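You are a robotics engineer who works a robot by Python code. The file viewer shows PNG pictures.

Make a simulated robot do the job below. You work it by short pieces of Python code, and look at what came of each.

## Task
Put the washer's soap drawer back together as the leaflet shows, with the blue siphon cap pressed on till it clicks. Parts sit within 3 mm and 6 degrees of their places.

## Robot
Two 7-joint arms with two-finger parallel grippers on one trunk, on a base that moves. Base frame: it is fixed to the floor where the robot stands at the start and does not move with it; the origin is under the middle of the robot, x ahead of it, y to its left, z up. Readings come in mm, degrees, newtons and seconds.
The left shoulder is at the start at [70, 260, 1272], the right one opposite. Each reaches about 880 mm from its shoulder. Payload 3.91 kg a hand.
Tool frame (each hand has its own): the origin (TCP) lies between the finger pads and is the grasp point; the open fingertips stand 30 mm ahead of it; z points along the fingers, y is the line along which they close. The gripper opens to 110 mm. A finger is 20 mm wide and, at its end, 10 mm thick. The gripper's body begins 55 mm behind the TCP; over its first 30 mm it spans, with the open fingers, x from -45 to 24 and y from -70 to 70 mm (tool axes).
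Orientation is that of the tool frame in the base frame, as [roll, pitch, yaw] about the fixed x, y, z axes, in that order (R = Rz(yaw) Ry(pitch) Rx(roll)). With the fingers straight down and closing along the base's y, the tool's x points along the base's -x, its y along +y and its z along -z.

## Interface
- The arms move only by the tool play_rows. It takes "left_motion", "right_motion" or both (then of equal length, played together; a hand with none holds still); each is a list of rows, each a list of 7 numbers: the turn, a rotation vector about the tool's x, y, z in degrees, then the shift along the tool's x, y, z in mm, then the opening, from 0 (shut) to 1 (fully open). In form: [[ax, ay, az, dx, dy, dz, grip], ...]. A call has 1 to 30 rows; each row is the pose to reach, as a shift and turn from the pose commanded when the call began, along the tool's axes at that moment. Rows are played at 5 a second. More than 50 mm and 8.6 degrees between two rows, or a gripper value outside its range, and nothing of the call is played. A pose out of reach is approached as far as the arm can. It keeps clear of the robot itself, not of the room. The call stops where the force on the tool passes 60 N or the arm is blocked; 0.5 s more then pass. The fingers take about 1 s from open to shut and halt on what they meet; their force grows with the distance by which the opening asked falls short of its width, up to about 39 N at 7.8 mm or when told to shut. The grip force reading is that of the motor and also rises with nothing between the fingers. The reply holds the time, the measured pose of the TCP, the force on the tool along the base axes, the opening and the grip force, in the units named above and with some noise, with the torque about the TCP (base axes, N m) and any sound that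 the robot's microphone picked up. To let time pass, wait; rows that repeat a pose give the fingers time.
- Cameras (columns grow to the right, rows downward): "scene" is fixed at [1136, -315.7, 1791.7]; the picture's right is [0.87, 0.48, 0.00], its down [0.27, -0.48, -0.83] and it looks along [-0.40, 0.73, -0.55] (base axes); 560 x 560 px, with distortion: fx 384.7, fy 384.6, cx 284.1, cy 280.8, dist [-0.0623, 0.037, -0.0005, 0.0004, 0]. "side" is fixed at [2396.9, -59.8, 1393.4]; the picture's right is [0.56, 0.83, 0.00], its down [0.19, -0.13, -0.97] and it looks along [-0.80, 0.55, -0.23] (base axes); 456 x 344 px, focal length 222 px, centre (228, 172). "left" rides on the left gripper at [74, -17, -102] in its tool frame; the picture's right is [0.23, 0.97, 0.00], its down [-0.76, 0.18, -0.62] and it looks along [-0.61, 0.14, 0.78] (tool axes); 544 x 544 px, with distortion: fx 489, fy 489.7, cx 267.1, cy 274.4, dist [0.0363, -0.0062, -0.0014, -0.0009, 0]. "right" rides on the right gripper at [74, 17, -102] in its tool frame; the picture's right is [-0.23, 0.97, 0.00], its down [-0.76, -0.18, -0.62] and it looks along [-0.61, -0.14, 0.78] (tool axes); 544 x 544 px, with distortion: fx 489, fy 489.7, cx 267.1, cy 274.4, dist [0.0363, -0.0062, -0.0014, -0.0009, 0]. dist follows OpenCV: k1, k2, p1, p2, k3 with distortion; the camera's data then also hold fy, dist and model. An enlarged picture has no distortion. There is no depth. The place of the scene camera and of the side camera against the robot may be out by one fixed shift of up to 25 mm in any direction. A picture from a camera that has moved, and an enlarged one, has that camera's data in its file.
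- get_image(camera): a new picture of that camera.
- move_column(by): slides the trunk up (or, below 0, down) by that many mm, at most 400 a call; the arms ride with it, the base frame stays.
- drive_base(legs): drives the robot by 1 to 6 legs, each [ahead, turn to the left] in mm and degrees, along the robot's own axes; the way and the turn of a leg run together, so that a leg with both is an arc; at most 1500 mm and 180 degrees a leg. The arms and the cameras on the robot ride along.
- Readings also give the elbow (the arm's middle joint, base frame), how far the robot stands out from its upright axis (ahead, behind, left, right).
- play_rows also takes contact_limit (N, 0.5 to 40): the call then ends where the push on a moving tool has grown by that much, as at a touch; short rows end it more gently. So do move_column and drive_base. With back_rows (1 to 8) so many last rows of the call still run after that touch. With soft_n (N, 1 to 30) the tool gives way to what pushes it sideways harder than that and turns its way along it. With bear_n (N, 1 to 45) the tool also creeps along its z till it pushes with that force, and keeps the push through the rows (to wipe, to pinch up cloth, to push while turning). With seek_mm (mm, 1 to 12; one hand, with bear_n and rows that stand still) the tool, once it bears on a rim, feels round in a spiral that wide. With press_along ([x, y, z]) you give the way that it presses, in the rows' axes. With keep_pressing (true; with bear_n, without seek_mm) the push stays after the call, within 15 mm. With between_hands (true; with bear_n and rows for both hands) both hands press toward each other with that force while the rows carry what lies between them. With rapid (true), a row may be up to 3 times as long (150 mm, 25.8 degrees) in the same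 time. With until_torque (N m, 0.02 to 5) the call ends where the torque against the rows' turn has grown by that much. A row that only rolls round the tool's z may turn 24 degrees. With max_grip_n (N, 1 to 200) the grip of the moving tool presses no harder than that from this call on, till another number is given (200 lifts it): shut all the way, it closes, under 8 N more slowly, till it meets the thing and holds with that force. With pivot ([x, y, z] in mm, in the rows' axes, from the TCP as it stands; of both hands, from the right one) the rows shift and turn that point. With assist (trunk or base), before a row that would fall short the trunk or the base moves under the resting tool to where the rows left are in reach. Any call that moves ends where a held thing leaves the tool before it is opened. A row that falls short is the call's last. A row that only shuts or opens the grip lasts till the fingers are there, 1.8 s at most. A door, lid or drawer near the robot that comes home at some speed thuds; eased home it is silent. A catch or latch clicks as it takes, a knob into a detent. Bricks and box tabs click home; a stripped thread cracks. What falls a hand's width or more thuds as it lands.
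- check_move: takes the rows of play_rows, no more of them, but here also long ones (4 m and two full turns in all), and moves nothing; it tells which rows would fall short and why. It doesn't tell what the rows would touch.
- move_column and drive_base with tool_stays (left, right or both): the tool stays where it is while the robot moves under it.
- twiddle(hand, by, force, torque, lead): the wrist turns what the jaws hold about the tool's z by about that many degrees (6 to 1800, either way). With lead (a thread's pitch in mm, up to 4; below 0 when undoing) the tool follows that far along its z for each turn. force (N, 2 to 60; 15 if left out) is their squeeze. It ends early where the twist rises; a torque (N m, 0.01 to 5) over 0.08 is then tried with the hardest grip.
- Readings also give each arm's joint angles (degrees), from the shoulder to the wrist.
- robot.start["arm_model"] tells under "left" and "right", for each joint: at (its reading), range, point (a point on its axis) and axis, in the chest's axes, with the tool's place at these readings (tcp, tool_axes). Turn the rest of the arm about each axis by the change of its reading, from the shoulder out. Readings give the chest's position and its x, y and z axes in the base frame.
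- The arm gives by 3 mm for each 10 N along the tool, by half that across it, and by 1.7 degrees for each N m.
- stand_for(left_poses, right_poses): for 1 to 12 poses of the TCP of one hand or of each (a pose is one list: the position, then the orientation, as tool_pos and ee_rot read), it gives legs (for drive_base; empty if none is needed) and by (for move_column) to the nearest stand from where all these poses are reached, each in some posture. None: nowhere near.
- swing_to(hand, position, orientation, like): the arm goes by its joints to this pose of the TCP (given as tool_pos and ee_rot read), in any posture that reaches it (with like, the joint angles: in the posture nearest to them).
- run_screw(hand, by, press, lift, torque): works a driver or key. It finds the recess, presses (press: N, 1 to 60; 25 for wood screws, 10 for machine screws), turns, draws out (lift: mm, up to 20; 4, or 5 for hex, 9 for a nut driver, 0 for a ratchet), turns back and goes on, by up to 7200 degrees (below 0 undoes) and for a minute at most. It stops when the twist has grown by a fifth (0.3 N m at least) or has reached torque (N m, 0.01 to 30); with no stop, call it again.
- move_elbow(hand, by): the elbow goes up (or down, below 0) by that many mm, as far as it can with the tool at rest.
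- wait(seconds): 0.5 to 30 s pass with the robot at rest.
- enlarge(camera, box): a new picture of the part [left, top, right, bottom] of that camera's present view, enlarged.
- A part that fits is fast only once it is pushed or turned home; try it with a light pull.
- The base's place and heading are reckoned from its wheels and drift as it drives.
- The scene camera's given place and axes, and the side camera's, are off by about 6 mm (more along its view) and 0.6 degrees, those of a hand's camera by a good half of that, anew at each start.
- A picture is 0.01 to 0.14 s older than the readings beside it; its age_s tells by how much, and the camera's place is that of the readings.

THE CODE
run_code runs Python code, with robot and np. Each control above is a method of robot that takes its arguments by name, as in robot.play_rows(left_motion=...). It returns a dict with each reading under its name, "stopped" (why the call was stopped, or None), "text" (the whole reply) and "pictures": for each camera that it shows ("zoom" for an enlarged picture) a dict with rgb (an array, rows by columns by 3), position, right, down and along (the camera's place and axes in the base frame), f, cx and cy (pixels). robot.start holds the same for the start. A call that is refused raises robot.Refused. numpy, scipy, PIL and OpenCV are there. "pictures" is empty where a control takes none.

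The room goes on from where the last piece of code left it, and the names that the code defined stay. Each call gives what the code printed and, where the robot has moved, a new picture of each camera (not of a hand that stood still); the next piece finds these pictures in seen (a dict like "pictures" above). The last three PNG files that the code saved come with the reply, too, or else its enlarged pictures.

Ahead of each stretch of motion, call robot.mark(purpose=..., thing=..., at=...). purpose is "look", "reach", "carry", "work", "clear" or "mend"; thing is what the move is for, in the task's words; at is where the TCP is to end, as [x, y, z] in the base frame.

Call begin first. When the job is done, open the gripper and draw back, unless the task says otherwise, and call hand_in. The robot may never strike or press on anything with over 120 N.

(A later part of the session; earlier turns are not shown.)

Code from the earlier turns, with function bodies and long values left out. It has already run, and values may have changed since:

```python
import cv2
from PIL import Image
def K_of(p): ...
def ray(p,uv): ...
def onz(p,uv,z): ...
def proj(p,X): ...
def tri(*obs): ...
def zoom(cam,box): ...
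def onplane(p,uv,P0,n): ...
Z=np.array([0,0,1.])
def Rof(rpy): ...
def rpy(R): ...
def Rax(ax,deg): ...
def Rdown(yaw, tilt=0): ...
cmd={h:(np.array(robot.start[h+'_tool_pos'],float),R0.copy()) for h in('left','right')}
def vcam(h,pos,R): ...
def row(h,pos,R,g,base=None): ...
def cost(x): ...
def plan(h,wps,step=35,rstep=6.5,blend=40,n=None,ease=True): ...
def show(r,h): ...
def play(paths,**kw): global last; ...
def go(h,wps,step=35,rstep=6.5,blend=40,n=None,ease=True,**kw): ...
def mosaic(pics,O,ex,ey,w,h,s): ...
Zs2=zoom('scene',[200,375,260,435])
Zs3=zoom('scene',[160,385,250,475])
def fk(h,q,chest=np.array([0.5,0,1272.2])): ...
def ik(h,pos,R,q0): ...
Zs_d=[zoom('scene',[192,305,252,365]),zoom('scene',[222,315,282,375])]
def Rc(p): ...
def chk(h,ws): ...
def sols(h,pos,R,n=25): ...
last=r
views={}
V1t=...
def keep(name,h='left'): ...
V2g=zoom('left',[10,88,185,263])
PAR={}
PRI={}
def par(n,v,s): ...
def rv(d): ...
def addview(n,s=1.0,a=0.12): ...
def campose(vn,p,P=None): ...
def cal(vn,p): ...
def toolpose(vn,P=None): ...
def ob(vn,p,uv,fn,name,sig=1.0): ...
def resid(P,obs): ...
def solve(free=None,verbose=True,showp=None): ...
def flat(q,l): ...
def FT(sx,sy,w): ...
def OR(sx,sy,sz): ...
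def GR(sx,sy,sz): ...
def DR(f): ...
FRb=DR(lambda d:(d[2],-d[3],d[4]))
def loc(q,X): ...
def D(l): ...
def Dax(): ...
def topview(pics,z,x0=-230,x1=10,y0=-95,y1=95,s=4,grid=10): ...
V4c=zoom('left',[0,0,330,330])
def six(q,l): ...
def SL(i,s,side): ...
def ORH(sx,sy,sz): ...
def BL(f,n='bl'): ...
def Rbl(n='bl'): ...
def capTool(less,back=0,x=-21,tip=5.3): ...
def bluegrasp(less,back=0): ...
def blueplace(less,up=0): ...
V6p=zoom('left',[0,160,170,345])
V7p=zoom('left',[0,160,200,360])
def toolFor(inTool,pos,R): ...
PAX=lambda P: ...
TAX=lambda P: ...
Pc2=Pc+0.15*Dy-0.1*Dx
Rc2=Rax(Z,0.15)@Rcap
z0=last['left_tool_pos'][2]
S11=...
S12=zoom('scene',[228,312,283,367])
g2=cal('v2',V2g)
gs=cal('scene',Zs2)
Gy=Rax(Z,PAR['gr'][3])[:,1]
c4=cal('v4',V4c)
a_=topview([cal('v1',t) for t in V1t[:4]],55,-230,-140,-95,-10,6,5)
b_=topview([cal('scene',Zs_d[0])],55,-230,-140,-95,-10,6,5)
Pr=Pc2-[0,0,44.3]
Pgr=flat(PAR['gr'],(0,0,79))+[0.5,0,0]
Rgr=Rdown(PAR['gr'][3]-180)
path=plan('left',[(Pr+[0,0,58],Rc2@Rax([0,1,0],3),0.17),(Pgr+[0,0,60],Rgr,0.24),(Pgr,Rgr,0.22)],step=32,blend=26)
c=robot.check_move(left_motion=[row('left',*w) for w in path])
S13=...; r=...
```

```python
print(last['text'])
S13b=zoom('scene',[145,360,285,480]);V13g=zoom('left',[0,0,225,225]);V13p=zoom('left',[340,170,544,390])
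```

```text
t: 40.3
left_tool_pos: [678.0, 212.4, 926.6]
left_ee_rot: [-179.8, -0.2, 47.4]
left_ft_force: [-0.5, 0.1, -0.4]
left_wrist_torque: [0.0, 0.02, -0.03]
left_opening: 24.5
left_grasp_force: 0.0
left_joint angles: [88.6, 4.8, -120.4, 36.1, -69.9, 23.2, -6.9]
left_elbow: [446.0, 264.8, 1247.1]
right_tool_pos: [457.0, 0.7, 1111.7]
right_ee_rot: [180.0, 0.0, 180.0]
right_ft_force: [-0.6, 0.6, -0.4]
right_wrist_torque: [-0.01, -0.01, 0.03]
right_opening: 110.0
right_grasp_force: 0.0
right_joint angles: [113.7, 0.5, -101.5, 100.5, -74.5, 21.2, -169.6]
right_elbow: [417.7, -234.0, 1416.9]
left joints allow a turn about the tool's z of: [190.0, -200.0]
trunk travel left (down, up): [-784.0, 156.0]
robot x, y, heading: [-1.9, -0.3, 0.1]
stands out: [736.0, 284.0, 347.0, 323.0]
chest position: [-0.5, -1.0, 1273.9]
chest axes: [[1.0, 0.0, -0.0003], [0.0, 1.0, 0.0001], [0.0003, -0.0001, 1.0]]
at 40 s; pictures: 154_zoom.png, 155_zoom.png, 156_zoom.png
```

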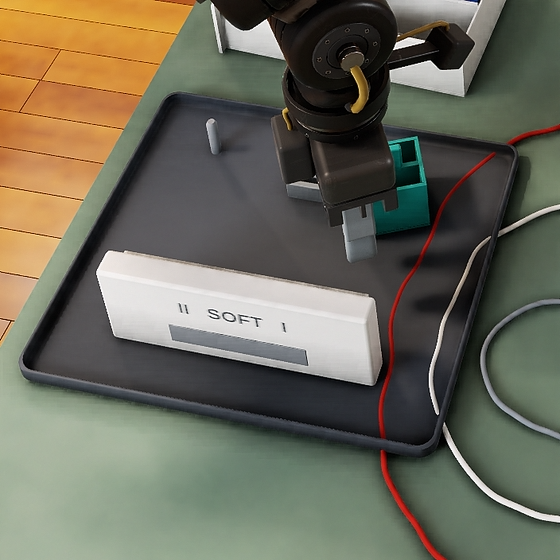

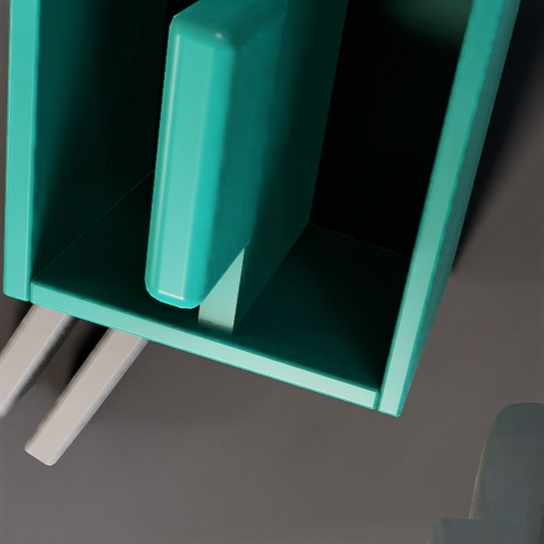

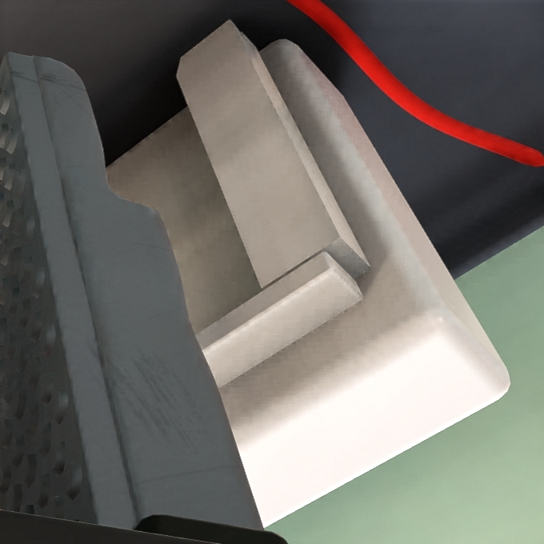

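```python
addview('v13')
par('gr2',[668,280,845.6,47.5],[30,30,0.5,10])
def GR2(sx,sy,sz,n='gr2'): return lambda P:flat(P[n],P['grd']*[sx,sy,sz])
ob('v13',V13g,(3,294),GR2(-1,1,1),'g2',1.5);ob('v13',V13g,(399,417),GR2(-1,-1,1),'g2',1.5)
ob('v13',V13g,(171,307),lambda P:flat(P['gr2'],(-13.3,0,65.5)),'g2h',3);ob('v13',V13g,(203,30),lambda P:flat(P['gr2'],(13.3,0,65.5)),'g2h',4)
for uv,*s in [((416,136),1,1,1),((428,181),1,-1,1),((430,224),1,-1,0)]: ob('scene',S13b,uv,GR2(*s),'g2',1)
solve(free=['gr2','view_v13'])
import time;time.sleep(1.0)
p=robot.get_image(camera='left')['pictures']['left'];print('change',np.abs(cv2.blur(p['rgb'],(3,3)).astype(int)-cv2.blur(views['v13']['p']['rgb'],(3,3)))[:180,:220].max())
```

```text
gr2 [658.43, 274.56, 845.78, 41.17] +- [0.55, 0.62, 0.46, 0.3]
view_v13 [-0.89, 1.54, 0.49, -0.0, 0.04, 0.01] +- [0.62, 0.69, 0.65, 0.12, 0.11, 0.12]
rms 0.73 [('v1', 'bl', [-0.7, -2.9]), ('scene', 'bl', [2.7, -1.4]), ('v6', 'tube', [3.1, 0.5]), ('scene', 'g2', [-1.3, 3.0])]
change 9
at 40 s; pictures: none, as the robot has not moved
```

```python
P0,Rq=cmd['left'];t,R=toolpose('v13');bias=t-P0;print('bias',bias.round(2))
Pgr=flat(PAR['gr2'],(0,0,79))-0.6*bias;Rgr=Rdown(PAR['gr2'][3]-180)
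robot.mark(purpose='mend',thing='green insert',at=Pgr.tolist())
r=go('left',[(P0+[0,0,32],Rq,0.24),(Pgr+[0,0,32],Rgr,0.24),(Pgr,Rgr,0.22)],step=20,blend=16);keep('v14')
V14=zoom('left',[150,45,430,325]);V14p=zoom('left',[300,220,520,400])
```

```text
bias [-1.19  0.08  1.19]
left t 42.4 stop None pos [658.9, 273.5, 924.3] rot [-179.8, 0.1, 41.3] F [0.2, 0.2, 0.2] T [0.04, 0.01, 0.03] open 24.5 gf 0.0 j [90.2, 16.6, -117.1, 50.2, -68.9, 17.2, -12.1]
   left joints allow a turn about the tool's z of [180.0, -200.0]
mount vs reading [  73.71  -18.24 -100.57] vs cmd [  72.99  -17.45 -100.73] rot vs cmd [0.03 0.16 0.01] rot vs reading [-0.05 -0.05 -0.12]
at 42 s; pictures: scene, left, side, 160_zoom.png, 161_zoom.png
```

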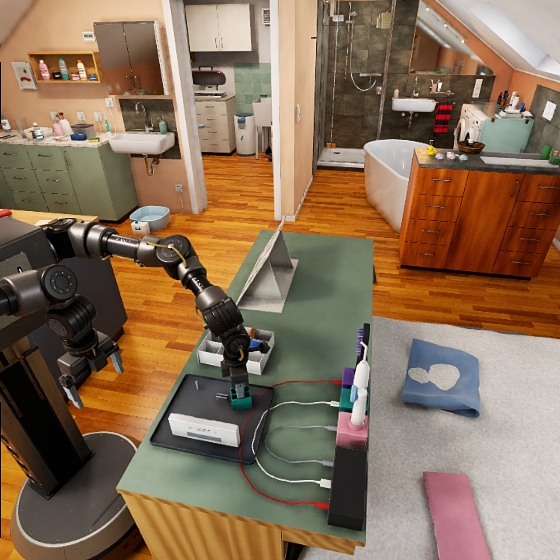

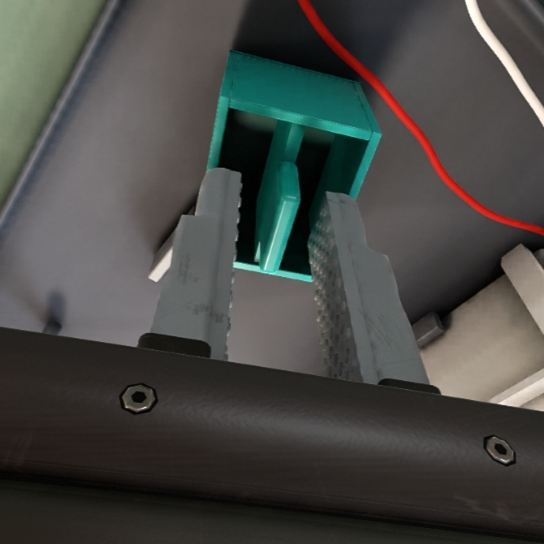

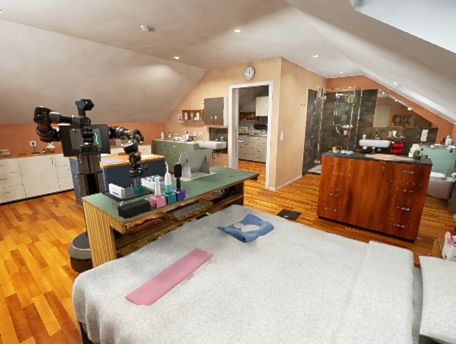

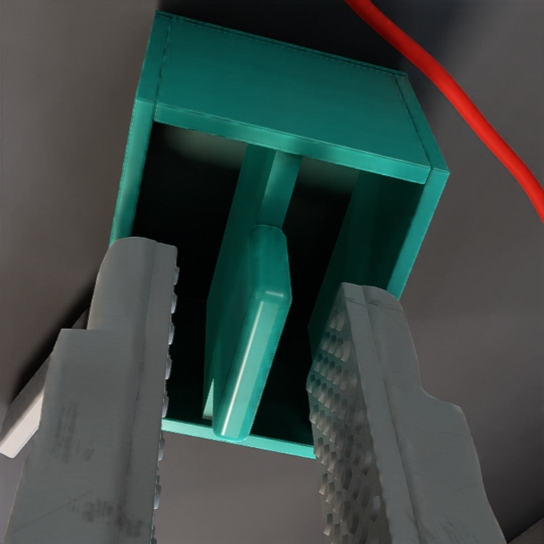

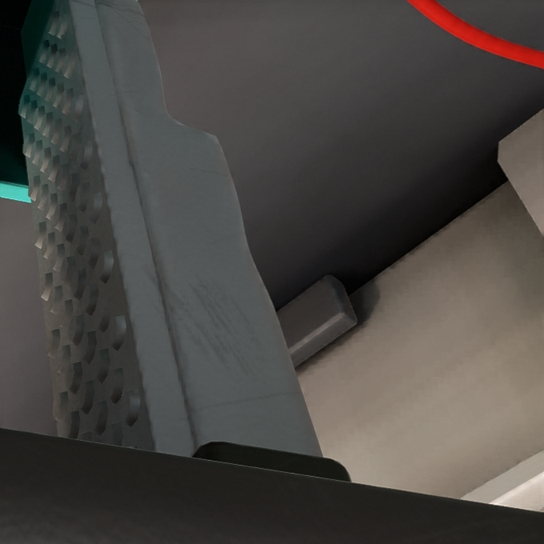

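```python
addview('v14')
for uv,*s in [((136,97),1,1,1),((451,172),1,-1,1),((156,10),1,1,0),((406,73),1,-1,0)]: ob('v14',V14,uv,GR2(*s),'g2',1.2)
ob('v14',V14,(230,440),lambda P:flat(P['gr2'],(-13.3,0,65.5)),'g2h',2);ob('v14',V14,(273,298),lambda P:flat(P['gr2'],(13.3,0,65.5)),'g2h',3)
for uv in [(165,430),(312,458)]: ob('v14',V14,uv,lambda P:np.array([GR2(-1,1,1)(P),GR2(-1,-1,1)(P)]),'g2e')
solve(free=['gr2','view_v13','view_v14','grd'])
t,R=toolpose('v14');grInTool=(R.T@(PAR['gr2'][:3]-t),R.T@Rax(Z,PAR['gr2'][3]));print(grInTool[0],rpy(grInTool[1]))
RD=Rax(Z,PAR['dr'][3]);Rgp=Rdown(PAR['dr'][3]-180)
Pgp=D((-186.6,-50,67))-Rgp@(grInTool[0]*[1,0,1])
if abs(grInTool[0][1])<1.5:
    robot.mark(purpose='reach',thing='green insert',at=Pgr.tolist())
    r=play({'left':[(Pgr,Rgr,0.0)]})
    if 2<r['left_opening']<9:
        path=plan('left',[(Pgr+[-5,5,88],Rgr,0),(Pgp+[0,0,28],Rgp,0),(Pgp,Rgp,0)],step=30,blend=28)
        c=robot.check_move(left_motion=[row('left',*w) for w in path]+[row('left',Pgp-[0,0,64],Rgp,0)]);print(c['text'],[loc(PAR['dr'],w[0]-[0,0,79]).round(0).tolist() for w in path])
        if c['text'].startswith('every'):
            robot.mark(purpose='carry',thing='green insert',at=(Pgp-[0,0,62]).tolist())
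            r=play({'left':path});keep('v15')
            V15=zoom('left',[150,10,430,290]);S15=zoom('scene',[190,315,245,370])
```

```text
gr2 [658.4, 274.54, 845.66, 41.13] +- [0.49, 0.53, 0.42, 0.19]
view_v13 [-0.86, 1.55, 0.46, 0.0, 0.03, 0.0] +- [0.59, 0.61, 0.66, 0.12, 0.11, 0.11]
view_v14 [0.17, 0.52, 0.83, -0.05, 0.05, 0.01] +- [0.54, 0.58, 0.55, 0.11, 0.1, 0.11]
grd [28.91, 23.68, 45.54] +- [0.08, 0.07, 0.17]
rms 0.72 [('v1', 'bl', [-0.7, -2.9]), ('scene', 'bl', [2.7, -1.4]), ('v6', 'tube', [3.1, 0.5]), ('scene', 'g2', [-1.5, 3.2])]
[ 0.7410853   0.6570928  79.23916987] [1.79841699e+02 2.40288065e-01 9.53333003e-02]
left t 43.2 stop None pos [659.0, 273.6, 923.9] rot [-179.8, 0.1, 41.3] F [-0.1, -0.8, 0.1] T [-0.01, 0.0, 0.01] open 5.1 gf 39.2 j [90.1, 16.6, -117.1, 50.2, -68.8, 17.2, -12.1]
   left_mean force [-0.15, 0.03, 0.35]
   right_mean force [-0.12, 0.1, -0.14]
   left joints allow a turn about the tool's z of [180.0, -200.0]
every row is in reach [[-20.0, -202.0, 18.0], [-21.0, -201.0, 43.0], [-23.0, -198.0, 72.0], [-31.0, -190.0, 90.0], [-50.0, -173.0, 94.0], [-72.0, -153.0, 94.0], [-94.0, -134.0, 94.0], [-115.0, -115.0, 94.0], [-137.0, -95.0, 95.0], [-158.0, -76.0, 95.0], [-178.0, -58.0, 94.0], [-187.0, -50.0, 80.0], [-187.0, -50.0, 67.0]]
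left t 46.2 stop None pos [462.4, 385.3, 986.4] rot [179.8, 0.0, 12.8] F [-0.2, 0.3, -0.3] T [0.03, 0.0, 0.06] open 5.0 gf 38.4 j [106.7, 53.6, -120.5, 112.8, -70.6, 2.7, -20.1]
   left joints allow a turn about the tool's z of [150.0, -190.0]
mount vs reading [  73.24  -16.44 -100.56] vs cmd [  74.26  -15.52 -100.99] rot vs cmd [-0.18  0.02  0.03] rot vs reading [0.02 0.06 0.17]
at 46 s; pictures: scene, left, side, 167_zoom.png, 168_zoom.png
```

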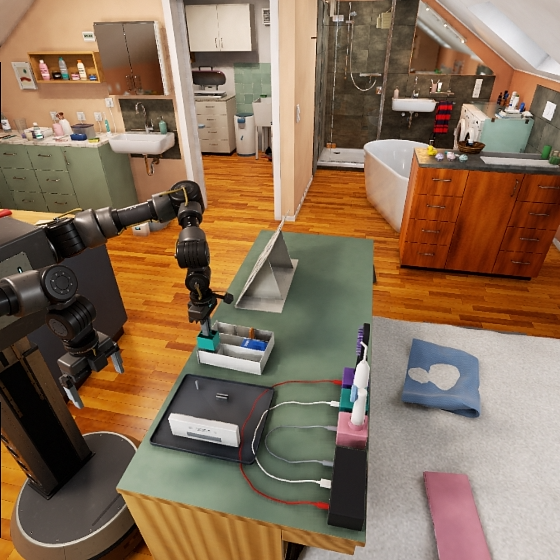

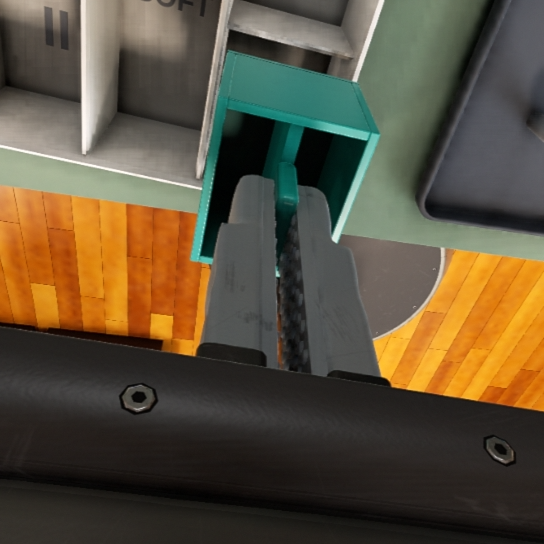

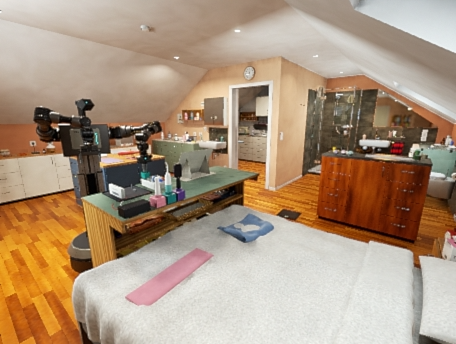

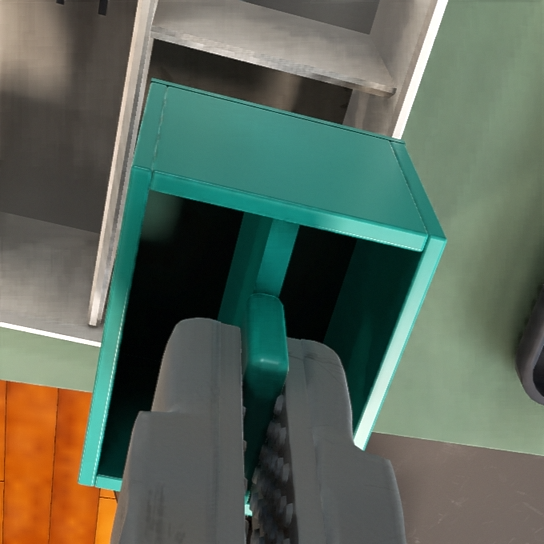

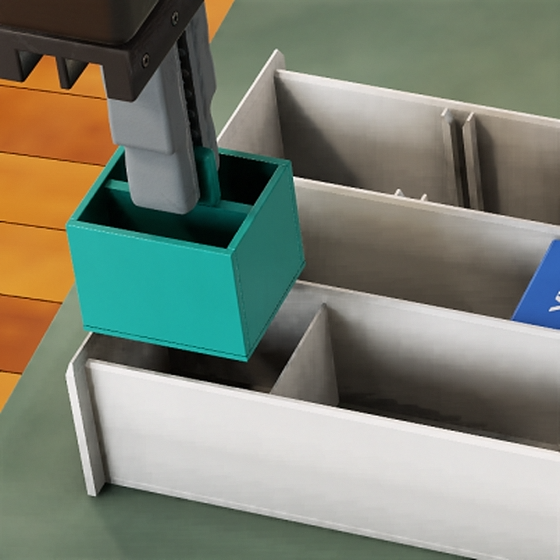

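```python
V15b=zoom('left',[0,0,230,230]);V15c=zoom('left',[205,0,395,190]);S15b=zoom('scene',[192,305,252,365])
def gray(p): return cv2.cvtColor(p['rgb'],cv2.COLOR_RGB2GRAY).astype(np.float32)
def shift(a,b,box):
    l,t,r_,b_=box;w=np.eye(2,3,dtype=np.float32)
    return cv2.findTransformECC(gray(a)[t:b_,l:r_],gray(b)[t:b_,l:r_],w,cv2.MOTION_TRANSLATION)[1][:,2].round(2)
print(shift(Zs_d[0],S15b,(25,470,110,558)),shift(Zs_d[0],S15b,(205,120,290,200)),shift(Zs_d[1],S13,(440,130,520,200)))
```

```text
[-0.4  -0.41] [0.26 0.19] [ 0.56 -0.3 ]
at 46 s; pictures: 170_zoom.png, 171_zoom.png, 172_zoom.png
```

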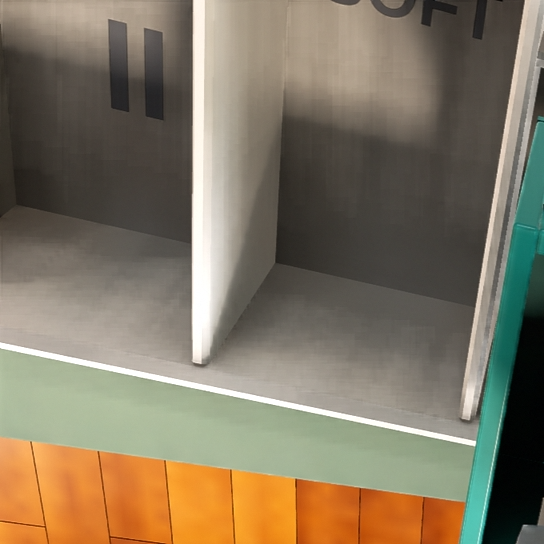

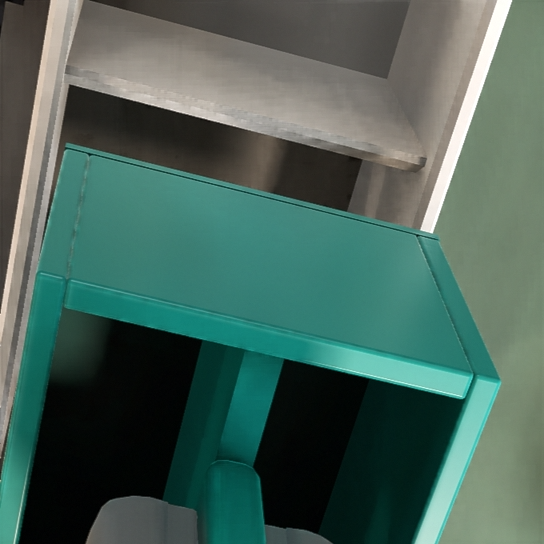

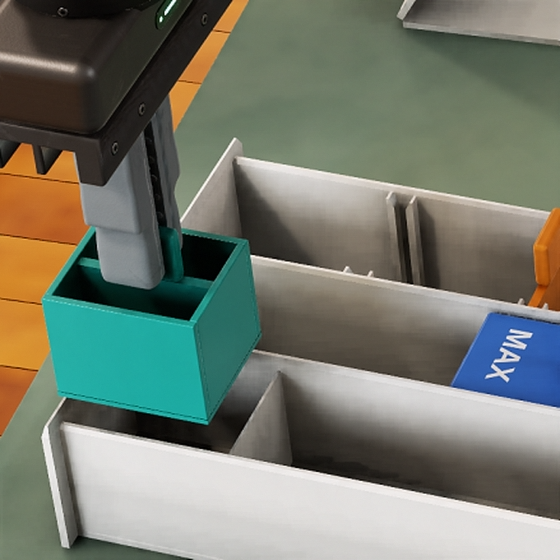

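```python
addview('v15');par('bay',[-216.4,-153.8,74.8,5,22.5],[2,2,1.5,2,1.5]);par('grh',[*D((-186.6,-50,67)),12.9,0,0],[5,5,5,1,1,1])
def BY(f): return lambda P:flat(P['dr'],f(P['bay']))
ob('v15',V15c,(389,78),BY(lambda b:(b[1],-b[2],b[3])),'bay',1.5);ob('v4',V4c,(166,428),BY(lambda b:(b[1],-b[2],b[3])),'bay',1.5)
ob('v15',V15b,(275,263),BY(lambda b:(b[0],b[4],b[3])),'bay',1.5);ob('v15',V15b,(17,205),BY(lambda b:(b[0],b[2],b[3])),'bay',1.5)
ob('v15',V15b,(162,31),lambda P:flat(P['dr'],P['II']),'II')
for uv in[(512,0),(433,232)]: ob('v15',V15c,uv,lambda P:np.array([flat(P['dr'],(x,-P['drd'][0],P['drd'][1])) for x in(-100,-200)]),'wall',1.5)
ob('scene',S15,(87,362),lambda P:flat(P['dr'],(P['bay'][0],-P['drd'][0],P['drd'][1])),'fl',2);ob('scene',S15,(105,483),lambda P:flat(P['dr'],(P['bay'][0],-P['drd'][0],0)),'fl',2)
ob('scene',S15,(87.5,495),FRb,'FRb',1.5)
def GRH(sx,sy,sz): return lambda P:six(P['grh'],P['grd']*[sx,sy,sz])
for vn,p,L in [('v15',V15,[((134,167),1,1,1),((447,240),1,-1,1),((152,78),1,1,0),((404,141),1,-1,0),((78,484),-1,1,1)]),
   ('scene',S15,[((66,225),-1,-1,1),((231,254),1,-1,1),((291,160),1,1,1),((84,331),-1,-1,0),((247,362),1,-1,0),((305,265),1,1,0)])]:
    for uv,*s in L: ob(vn,p,uv,GRH(*s),'grh%s'%s)
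solve(showp=['mount','dr','drd','bay','grh','grd','view_v15','II'])
print(loc(PAR['dr'],PAR['grh'][:3]).round(2),loc(PAR['dr'],GRH(0,0,1)(PAR)).round(2))
c=cal('v15',V15c)
for uv in[(426,156),(425,164),(419,171),(361,160),(348,208)]: print(loc(PAR['dr'],onplane(c,uv,D((0,-PAR['bay'][2],0)),Dax()[1])).round(1))
```

```text
mount [-3.44, -1.54, -3.55, 0.12, 0.15, -0.08] +- [0.23, 0.25, 0.44, 0.08, 0.08, 0.07]
grd [28.9, 23.69, 45.78] +- [0.09, 0.07, 0.21]
dr [632.77, 476.75, 839.52, 12.93] +- [0.48, 0.47, 0.71, 0.1]
drd [77.83, 54.75, -219.59, 85.07, 1.07, -22.02, -0.19, 43.4] +- [0.18, 0.44, 0.41, 0.2, 0.61, 0.2, 0.17, 0.47]
II [-176.37, 45.34, 4.16] +- [0.36, 0.2, 0.65]
view_v15 [0.07, 0.34, 0.53, 0.07, 0.07, -0.02] +- [0.55, 0.55, 0.56, 0.11, 0.11, 0.1]
bay [-216.52, -153.45, 74.98, 4.26, 22.47] +- [0.54, 0.42, 0.38, 0.99, 0.37]
grh [461.96, 384.69, 907.38, 13.02, -0.1, -0.23] +- [0.45, 0.44, 0.64, 0.18, 0.21, 0.19]
rms 0.71 [('v1', 'bl', [-0.7, -2.9]), ('scene', 'bl', [2.7, -1.4]), ('v6', 'tube', [3.1, 0.5]), ('scene', 'g2', [-1.5, 2.8])]
[-187.08  -51.49   67.86] [-187.26  -51.41  113.64]
[-153.7  -75.    48.3]
[-154.5  -75.    49.3]
[-156.1  -75.    47.1]
[-166.7  -75.     2.1]
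[-174.3  -75.     3.4]
at 46 s; pictures: none, as the robot has not moved
```

```python
Dx,Dy=Dax();Pg2=Pgp+0.7*Dx+1.3*Dy
robot.mark(purpose='carry',thing='green insert',at=(Pg2-[0,0,63.5]).tolist())
z0=last['left_tool_pos'][2]
r=play({'left':[(Pg2-[0,0,d],Rgp,0) for d in [3,8,13,18,23,28,33,38,43,48,53,57,60,62.3,63.8]]},contact_limit=5);print('down',z0-r['left_tool_pos'][2])
if r['stopped']: cmd['left']=(Pg2-[0,0,z0-r['left_tool_pos'][2]+0.5],Rgp)
keep('v16');S16=zoom('scene',[190,315,245,370])
```

```text
left t 49.4 stop None pos [463.0, 387.4, 925.0] rot [179.8, 0.0, 12.8] F [-0.4, -0.5, 1.3] T [0.0, 0.01, -0.01] open 5.0 gf 38.2 j [97.9, 52.6, -121.4, 108.4, -64.6, -3.0, -23.3]
   left joints allow a turn about the tool's z of [150.0, -200.0]
down 61.39999999999998
mount vs reading [  72.88  -18.47 -100.27] vs cmd [  74.26  -18.16 -103.09] rot vs cmd [-0.07 -0.05  0.05] rot vs reading [ 0.13 -0.01  0.2 ]
at 49 s; pictures: scene, left, side, 175_zoom.png
```

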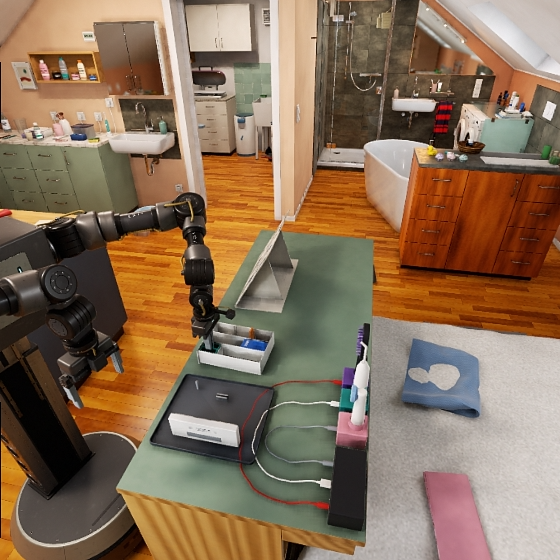

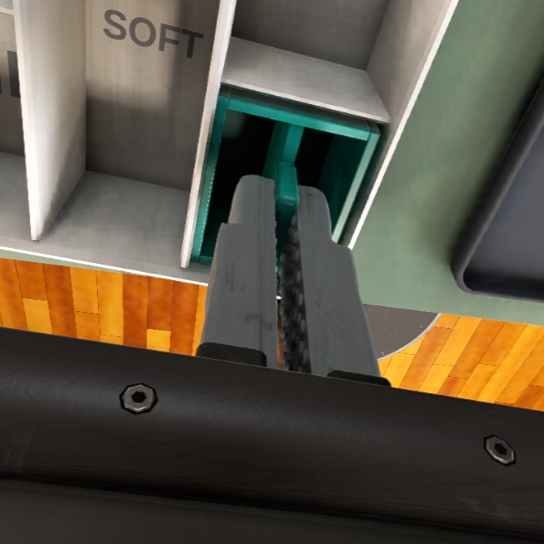

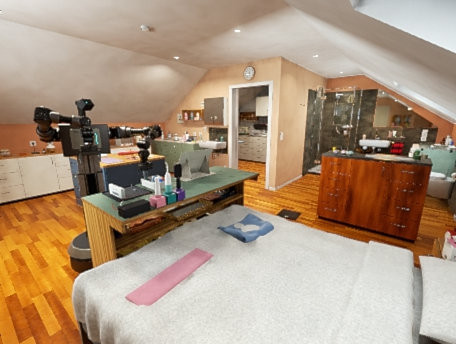

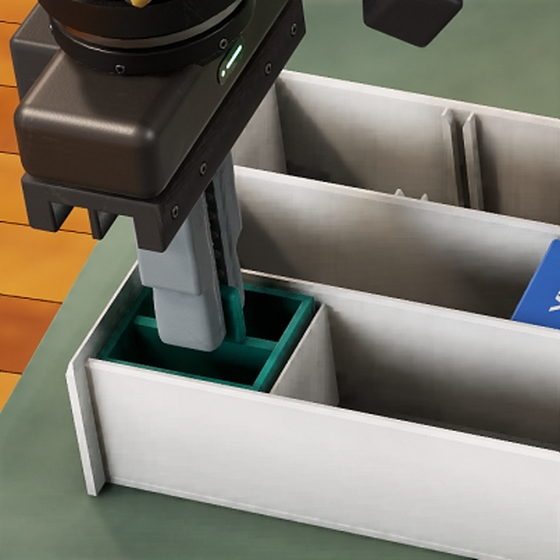

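```python
Dx,Dy=Dax();c=cal('scene',S16)
print('green rim',loc(PAR['dr'],onplane(c,(315.5,296),D((0,-26.3,0)),Dy)).round(1))
par('pn',[637,135,845.5,106.4],[10,10,0.5,5]);par('rail',[7.5,89,80,82,2,5,58,86,63],[3,4,4,4,4,4,5,4,5]) # xb,yo,yi,yc,zb,zc,zt,ys,zs
par('body',[20,96,72],[4,3,4])
def PN(f,n='pn'): return lambda P:(flat if len(P[n])==4 else six)(P[n],f(P['rail'],P['body']))
def RF(k,s,n='pn'): return PN(dict(A=lambda r,b:(0,s*r[1],r[6]),B=lambda r,b:(r[0],s*r[1],r[6]),C=lambda r,b:(r[0],s*r[1],r[4]),D=lambda r,b:(r[0],s*r[3],r[4]),E=lambda r,b:(r[0],s*r[2],r[5]),F=lambda r,b:(r[0],s*r[2],r[6]),S=lambda r,b:(0,s*r[7],r[8]))[k],n)
for vn,p,s,L in [('v7',V7p,1,dict(A=(84,164),B=(155,139),C=(284,96),D=(313,160),E=(313,177),F=(205,251),S=(81,195))),
                 ('v6',V6p,1,dict(A=(242,119),B=(300,98),C=(393,37),D=(420,99),E=(420,113),F=(341,192),S=(244,143))),
                 ('v13',V13p,-1,dict(A=(370,268),B=(340,236),C=(231,19),D=(181,57),E=(176,76),F=(262,288),S=(362,297)))]:
    for k,uv in L.items(): ob(vn,p,uv,RF(k,s),'rail'+k,1.5 if k!='S' else 3)
ob('v14',V14p,(499,142),RF('D',-1),'railD',1.5);ob('v14',V14p,(497,162),RF('E',-1),'railE',1.5)
def PL_(f,n='pn'): return lambda P:np.array([(flat if len(P[n])==4 else six)(P[n],l) for l in f(P['body'])])
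# silhouette edges of the body
for uv in [(110,313),(460,379)]: ob('scene',Zs3,uv,PL_(lambda b:[(-b[0],-50,0.6),(-b[0],50,0.6)]),'pbot',2)
for uv in [(90,176),(482,247)]: ob('scene',Zs3,uv,PL_(lambda b:[(-.6,-50,b[2]-.6),(-.6,50,b[2]-.6)]),'ptop',2)
for uv in [(50,205),(212,512)]: ob('v6',V6p,uv,PL_(lambda b:[(-b[0]+.6,-50,b[2]-.6),(-b[0]+.6,50,b[2]-.6)]),'pft',2)
for uv in [(270,524),(490,405)]: ob('v13',V13p,uv,PL_(lambda b:[(-b[0]+.6,-50,b[2]-.6),(-b[0]+.6,50,b[2]-.6)]),'pft',2)
ob('scene',Zs3,(70,258),PL_(lambda b:[(-b[0]+.6,b[1],0),(-b[0]+.6,b[1],50)]),'pside',2)
solve(free=['pn','rail','body','view_v6','view_v7','view_v13','view_v14','bl','gr2'])
# flange
for nm,(vn,p),uv,y in [('ftop',('scene',S16),(66,375),-85),('ftop2',('scene',S16),(74,378),-85),('fb',('scene',S16),(88,495),-85),('fb2',('scene',S16),(95,496),-85),('L',('v1',V1t[2]),(472,250),85),('Ltop',('v1',V1t[2]),(464,273),82),('R',('v1',V1t[0]),(84,200),-82)]:
    print(nm,loc(PAR['dr'],onplane(cal(vn,p),uv,D((0,y,0)),Dy)).round(1))
print(tri((cal('v1',V1t[2]),(464,273)),(cal('scene',S16),(276,49)))[0],loc(PAR['dr'],tri((cal('v1',V1t[2]),(464,273)),(cal('scene',S16),(276,49)))[0]).round(1))
S16b=zoom('scene',[190,340,215,365]);S16c=zoom('scene',[160,385,250,475]);print(shift(Zs3,S16c,(40,160,200,330)))
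```

```text
green rim [-157.   -26.3   52.9]
pn [635.22, 136.23, 845.18, 106.28] +- [0.27, 0.39, 0.49, 0.18]
rail [7.27, 91.34, 79.33, 81.27, -2.19, 1.8, 58.08, 88.78, 61.88] +- [0.13, 0.27, 0.29, 0.31, 0.98, 0.97, 0.77, 0.33, 0.86]
body [20.04, 95.79, 71.37] +- [0.42, 1.08, 0.8]
view_v6 [-0.16, -0.54, -0.16, 0.05, 0.03, -0.0] +- [0.34, 0.37, 0.31, 0.09, 0.09, 0.07]
view_v7 [0.31, 0.65, 1.4, 0.02, -0.08, 0.07] +- [0.29, 0.31, 0.37, 0.09, 0.09, 0.1]
view_v13 [-0.63, 1.04, 0.22, -0.04, 0.05, -0.02] +- [0.52, 0.54, 0.46, 0.11, 0.1, 0.1]
view_v14 [0.31, -0.04, 0.76, -0.02, 0.04, 0.04] +- [0.52, 0.5, 0.45, 0.1, 0.1, 0.1]
bl [531.33, 183.68, 894.74, 164.87, -0.26, -35.11] +- [0.13, 0.13, 0.27, 0.12, 0.18, 0.16]
gr2 [658.67, 274.08, 845.52, 41.16] +- [0.46, 0.45, 0.36, 0.18]
rms 0.68 [('v1', 'bl', [-0.7, -2.8]), ('scene', 'bl', [2.7, -1.4]), ('v6', 'tube', [3.0, 0.6]), ('scene', 'g2', [-1.5, 3.1])]
ftop [-219.4  -85.    56.1]
ftop2 [-216.6  -85.    55.5]
fb [-219.6  -85.     1.2]
fb2 [-217.   -85.     1.4]
L [-219.4   85.    55.8]
Ltop [-218.    82.    62.1]
R [-197.9  -82.   -16. ]
[402.  508.2 900.5] [-217.9   82.3   61. ]
[ 0.01 -0.06]
at 49 s; pictures: 177_zoom.png, 178_zoom.png
```

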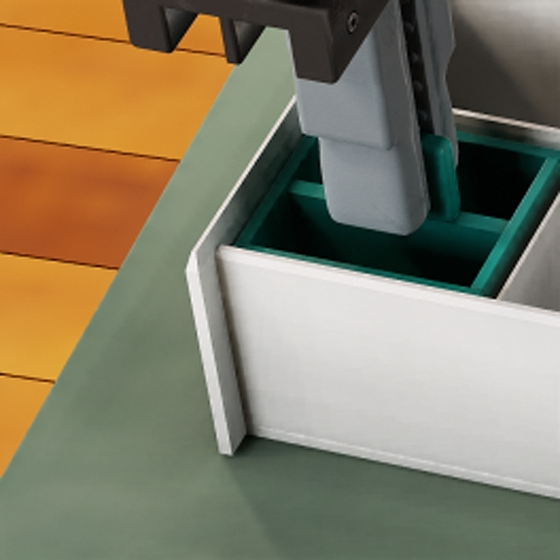

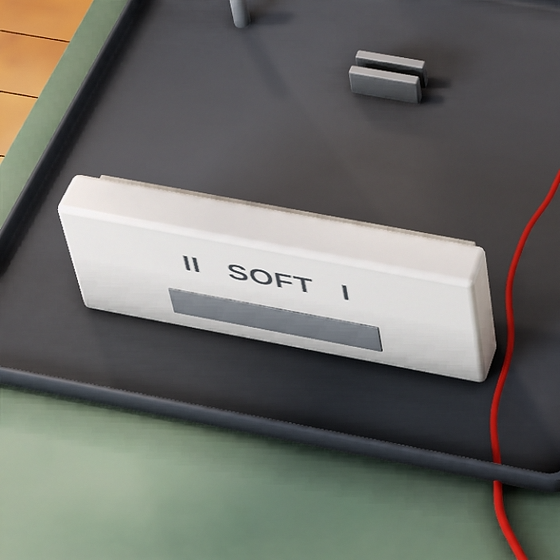

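```python
P0,Rq=cmd['left']
robot.mark(purpose='work',thing='green insert',at=(P0-[0,0,1]).tolist())
r=play({'left':[(P0-[0,0,1.2],Rq,0),(P0-[0,0,2.2],Rq,0)]});print('down',z0-r['left_tool_pos'][2])
S17=zoom('scene',[190,315,245,370]);print(shift(S16,S17,(235,290,315,350)))
PRI['rail'][0][4]=0.5;PRI['rail'][1][4]=0.3
solve(free=['pn','rail','body','view_v6','view_v7','view_v13','view_v14','bl','gr2'],showp=['pn','rail','body'])
Py=Rax(Z,PAR['pn'][3])[:,1]
for vn,p,uv,s in [('v7',V7p,(162,165),1),('v6',V6p,(307,120),1),('v13',V13p,(324,250),-1)]: print('bar',loc(PAR['pn'],onplane(cal(vn,p),uv,flat(PAR['pn'],(0,s*PAR['rail'][7],0)),Py)).round(1))
```

```text
left t 50.0 stop None pos [463.0, 387.3, 924.9] rot [179.9, 0.1, 12.9] F [-0.1, -0.2, 8.3] T [0.03, 0.13, 0.0] open 5.0 gf 39.1 j [97.8, 52.5, -121.3, 108.1, -64.6, -3.0, -23.4]
   left joints allow a turn about the tool's z of [150.0, -200.0]
down 61.5
[-0.12  0.28]
pn [635.18, 136.74, 844.42, 106.38] +- [0.27, 0.35, 0.56, 0.18]
rail [7.25, 91.45, 79.53, 81.48, 0.27, 4.07, 59.91, 88.92, 63.64] +- [0.13, 0.27, 0.28, 0.3, 0.32, 0.47, 0.42, 0.33, 0.6]
body [20.21, 96.04, 72.66] +- [0.43, 1.08, 0.75]
rms 0.68 [('v1', 'bl', [-0.8, -2.8]), ('scene', 'bl', [2.7, -1.4]), ('v6', 'tube', [3.1, 0.6]), ('scene', 'g2', [-1.6, 3.4])]
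bar [ 9.4 88.9 67.6]
bar [ 7.3 88.9 61.1]
bar [  7.3 -88.9  60.4]
at 50 s; pictures: scene, side, 180_zoom.png
```

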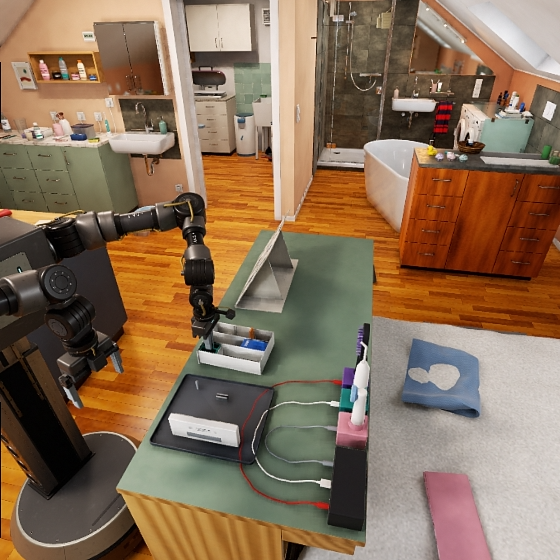

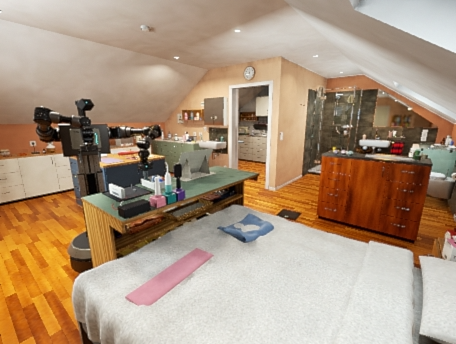

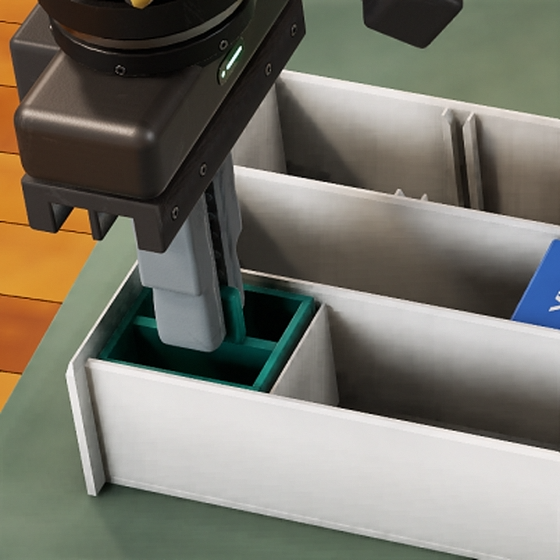

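```python
Pr=Pg2-[0,0,62.5]
robot.mark(purpose='clear',thing='green insert',at=(Pr+[0,0,45]).tolist())
r=play({'left':[(Pr,Rgp,0),(Pr,Rgp,0.16)]})
Ppn=flat(PAR['pn'],(-6.4,0,81));Rpn=Rdown(PAR['pn'][3]-270)
path=plan('left',[(Pr+[0,0,56],Rgp,0.16),(Ppn+[0,0,64],Rpn,0.5),(Ppn+[0,0,40],Rpn,0.5)],step=32,blend=25)
c=robot.check_move(left_motion=[row('left',*w) for w in path]+[row('left',Ppn,Rpn,.4)]);print(c['text'],len(path))
if c['text'].startswith('every'):
    robot.mark(purpose='reach',thing='front panel',at=Ppn.tolist())
    r=play({'left':path});keep('v18')
    V18=zoom('left',[170,170,370,370]);S18=zoom('scene',[160,385,250,475])
```

```text
left t 51.0 stop None pos [462.7, 387.4, 925.1] rot [179.9, 0.1, 12.8] F [0.3, 0.5, 0.9] T [-0.02, 0.02, 0.01] open 17.4 gf 0.0 j [97.9, 52.6, -121.3, 108.4, -64.8, -3.0, -23.2]
   left joints allow a turn about the tool's z of [150.0, -200.0]
every row is in reach 14
left t 54.5 stop None pos [637.0, 131.0, 966.2] rot [-179.8, -0.2, 16.6] F [0.2, -0.1, 0.7] T [0.02, 0.02, 0.05] open 55.7 gf 0.1 j [95.9, 4.9, -117.8, 59.1, -69.0, 18.6, -17.2]
   left joints allow a turn about the tool's z of [170.0, -200.0]
mount vs reading [  71.88  -16.6  -101.09] vs cmd [  71.59  -16.9  -102.18] rot vs cmd [ 0.12 -0.16  0.14] rot vs reading [-0.13 -0.02 -0.09]
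at 55 s; pictures: scene, left, side, 186_zoom.png, 187_zoom.png
```

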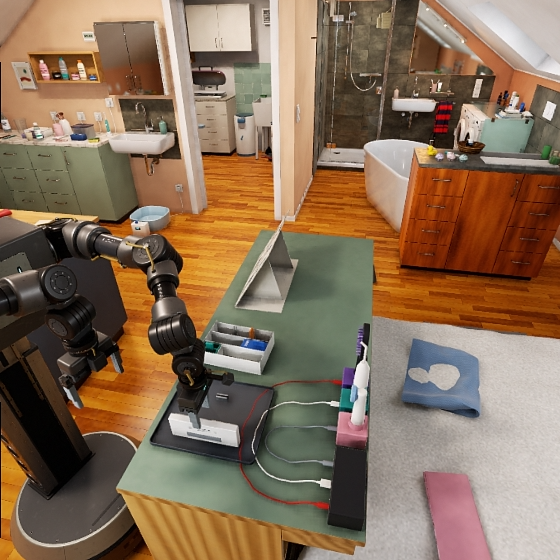

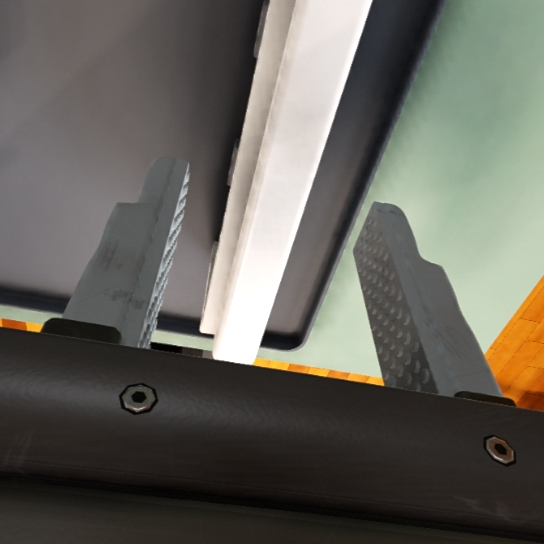

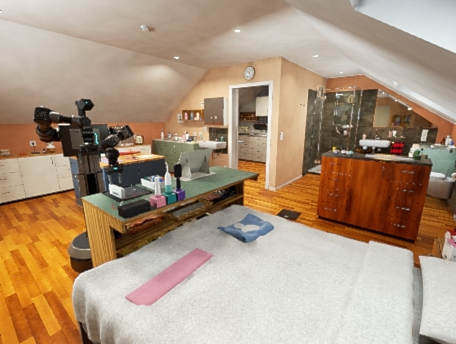

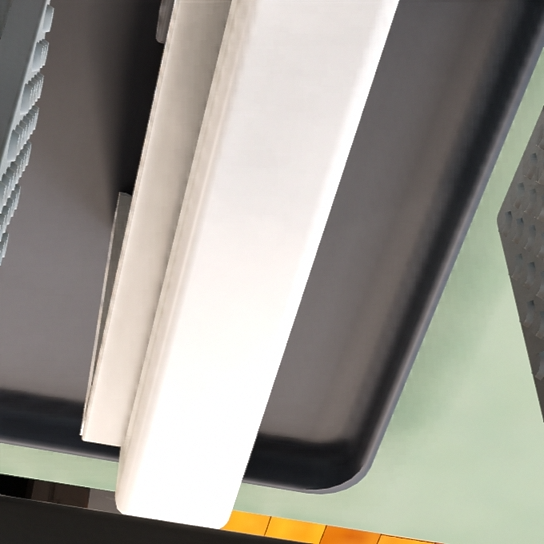

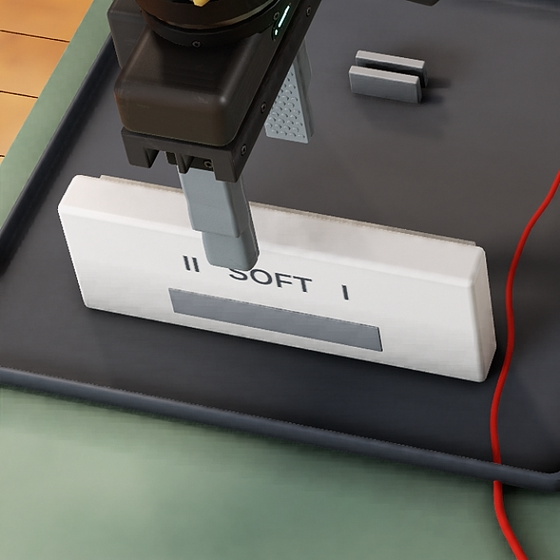

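```python
addview('v18')
ob('v18',V18,(79.5,434),RF('B',1),'railB',1.5);ob('v18',V18,(119,192),RF('D',1),'railD',2)
for uv in [(399,0),(323,233),(240,488)]: ob('v18',V18,uv,PL_(lambda b:[(-b[0]+.1,-50,b[2]-1.5),(-b[0]+.1,50,b[2]-1.5)]),'pft',1.5)
BAR=lambda n:(lambda P:np.array([(flat if len(P[n])==4 else six)(P[n],(P['rail'][0],y,P['rail'][6]+.5)) for y in(-50,50)]))
for uv in [(174,0),(133,195)]: ob('v18',V18,uv,BAR('pn'),'bar',1.5)
solve(free=['pn','rail','body','view_v6','view_v7','view_v13','view_v14','view_v18','bl','gr2'],showp=['pn','rail','body','view_v18'])
t,R=toolpose('v18');bias=t-cmd['left'][0];print('bias',bias.round(2),'tool in panel',loc(PAR['pn'],t+30*R[:,2]).round(2),rpy(R))
Ppn=flat(PAR['pn'],(-6.5,0,81))-0.8*bias;Rpn=Rdown(PAR['pn'][3]-270.1)
if np.abs(bias).max()<4:
    robot.mark(purpose='reach',thing='front panel',at=Ppn.tolist())
    r=go('left',[(Ppn,Rpn,0.38)],step=18);keep('v19')
    V19=zoom('left',[150,140,390,380])
```

```text
pn [635.17, 136.74, 844.38, 106.36] +- [0.26, 0.3, 0.54, 0.13]
rail [7.24, 91.46, 79.54, 81.48, 0.27, 4.1, 59.98, 88.92, 63.71] +- [0.13, 0.27, 0.28, 0.29, 0.32, 0.47, 0.4, 0.33, 0.59]
body [20.05, 96.16, 72.9] +- [0.28, 1.06, 0.59]
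view_v18 [0.43, -0.24, -0.09, -0.01, -0.03, -0.0] +- [0.72, 0.48, 0.74, 0.11, 0.11, 0.1]
rms 0.68 [('v1', 'bl', [-0.8, -2.8]), ('scene', 'bl', [2.7, -1.4]), ('v6', 'tube', [3.0, 0.6]), ('scene', 'g2', [-1.6, 3.3])]
bias [-1.55 -0.99  0.88] tool in panel [-6.87  1.69 91.93] [-1.79917038e+02 -1.41550309e-01  1.65390141e+01]
left t 55.7 stop None pos [638.5, 132.2, 925.0] rot [-179.8, -0.1, 16.1] F [0.3, 0.3, -0.1] T [-0.04, 0.01, 0.0] open 41.9 gf 0.0 j [91.6, 3.6, -119.5, 55.3, -66.2, 17.5, -19.0]
   left joints allow a turn about the tool's z of [170.0, -200.0]
mount vs reading [  73.1   -15.73 -100.52] vs cmd [  73.46  -15.97 -101.03] rot vs cmd [ 0.12 -0.08 -0.14] rot vs reading [-0.1  -0.04  0.02]
at 56 s; pictures: scene, left, side, 191_zoom.png
```

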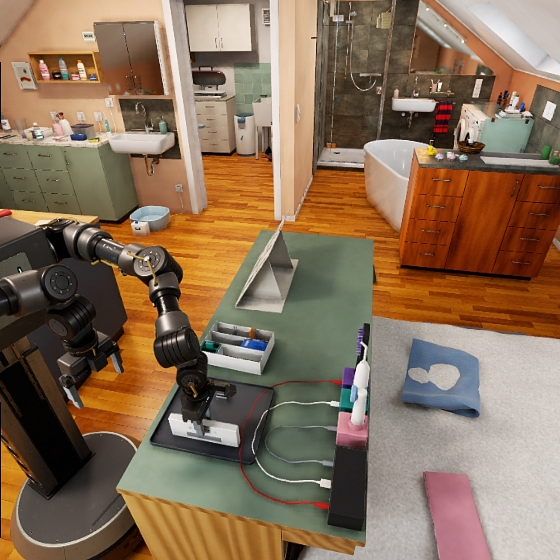

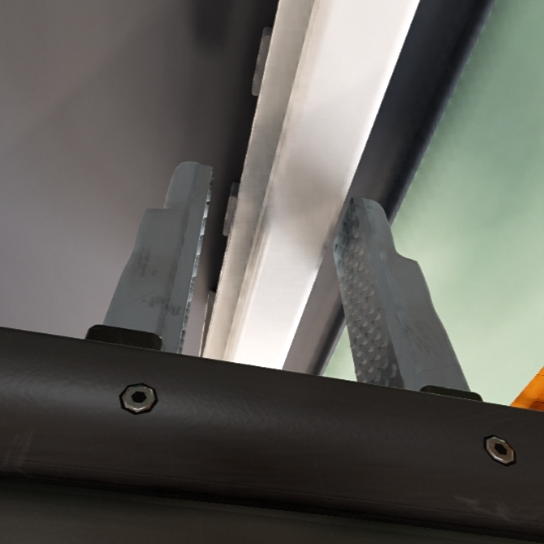

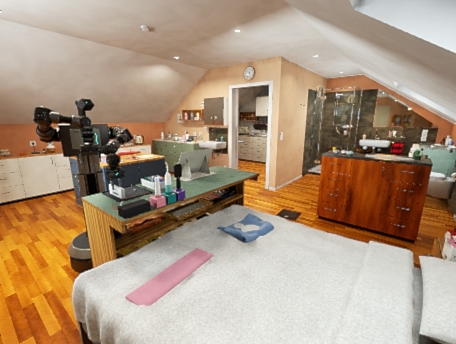

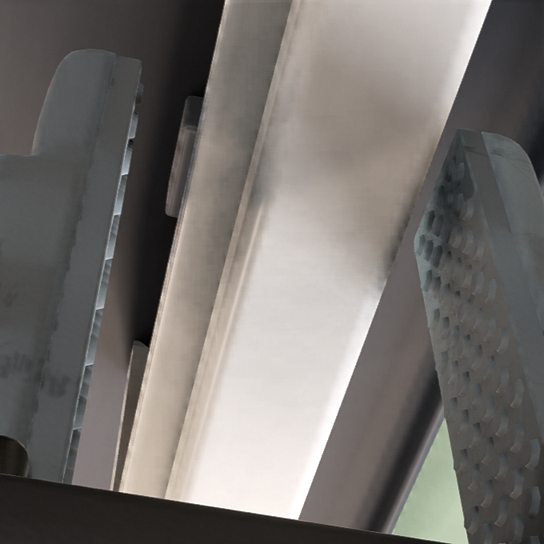

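```python
addview('v19')
ob('v19',V19,(133,341),RF('D',1),'railD',2)
for uv in [(491,0),(386,281),(298,518)]: ob('v19',V19,uv,PL_(lambda b:[(-b[0]+.1,-50,b[2]-1.5),(-b[0]+.1,50,b[2]-1.5)]),'pft',1.5)
for uv in [(225,0),(179,217),(119,490)]: ob('v19',V19,uv,BAR('pn'),'bar',1.5)
solve(free=['view_v19'])
t,R=toolpose('v19');tp=loc(PAR['pn'],t+30*R[:,2]);print('tool in panel',tp.round(2),rpy(R))
pnInTool=(R.T@(PAR['pn'][:3]-t),R.T@Rax(Z,PAR['pn'][3]))
if abs(tp[0]+6.4)<1.5:
    r=play({'left':[(Ppn,Rpn,0.0)]});keep('v20');V20=zoom('left',[150,140,390,380]);S20=zoom('scene',[160,385,250,475])
```

```text
view_v19 [-0.32, 0.5, 1.67, -0.01, 0.02, -0.06] +- [0.66, 0.38, 0.6, 0.11, 0.11, 0.09]
rms 0.67 [('v1', 'bl', [-0.8, -2.8]), ('scene', 'bl', [2.7, -1.4]), ('v6', 'tube', [3.0, 0.6]), ('scene', 'g2', [-1.6, 3.3])]
tool in panel [-6.04 -0.69 51.94] [-1.79876686e+02 -1.39406960e-02  1.60909898e+01]
left t 56.5 stop None pos [638.7, 132.2, 924.9] rot [-179.9, -0.1, 16.1] F [0.0, 0.2, 0.2] T [0.02, -0.03, 0.0] open 26.5 gf 38.8 j [91.6, 3.6, -119.5, 55.1, -66.1, 17.5, -19.0]
   left_mean force [0.15, 0.01, -0.19]
   right_mean force [0.05, -0.03, 0.12]
   left joints allow a turn about the tool's z of [170.0, -200.0]
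mount vs reading [  73.1   -15.56 -100.55] vs cmd [  73.65  -15.91 -100.93] rot vs cmd [ 0.12 -0.1  -0.14] rot vs reading [-0.01 -0.04  0.02]
at 57 s; pictures: scene, left, side, 195_zoom.png, 196_zoom.png
```

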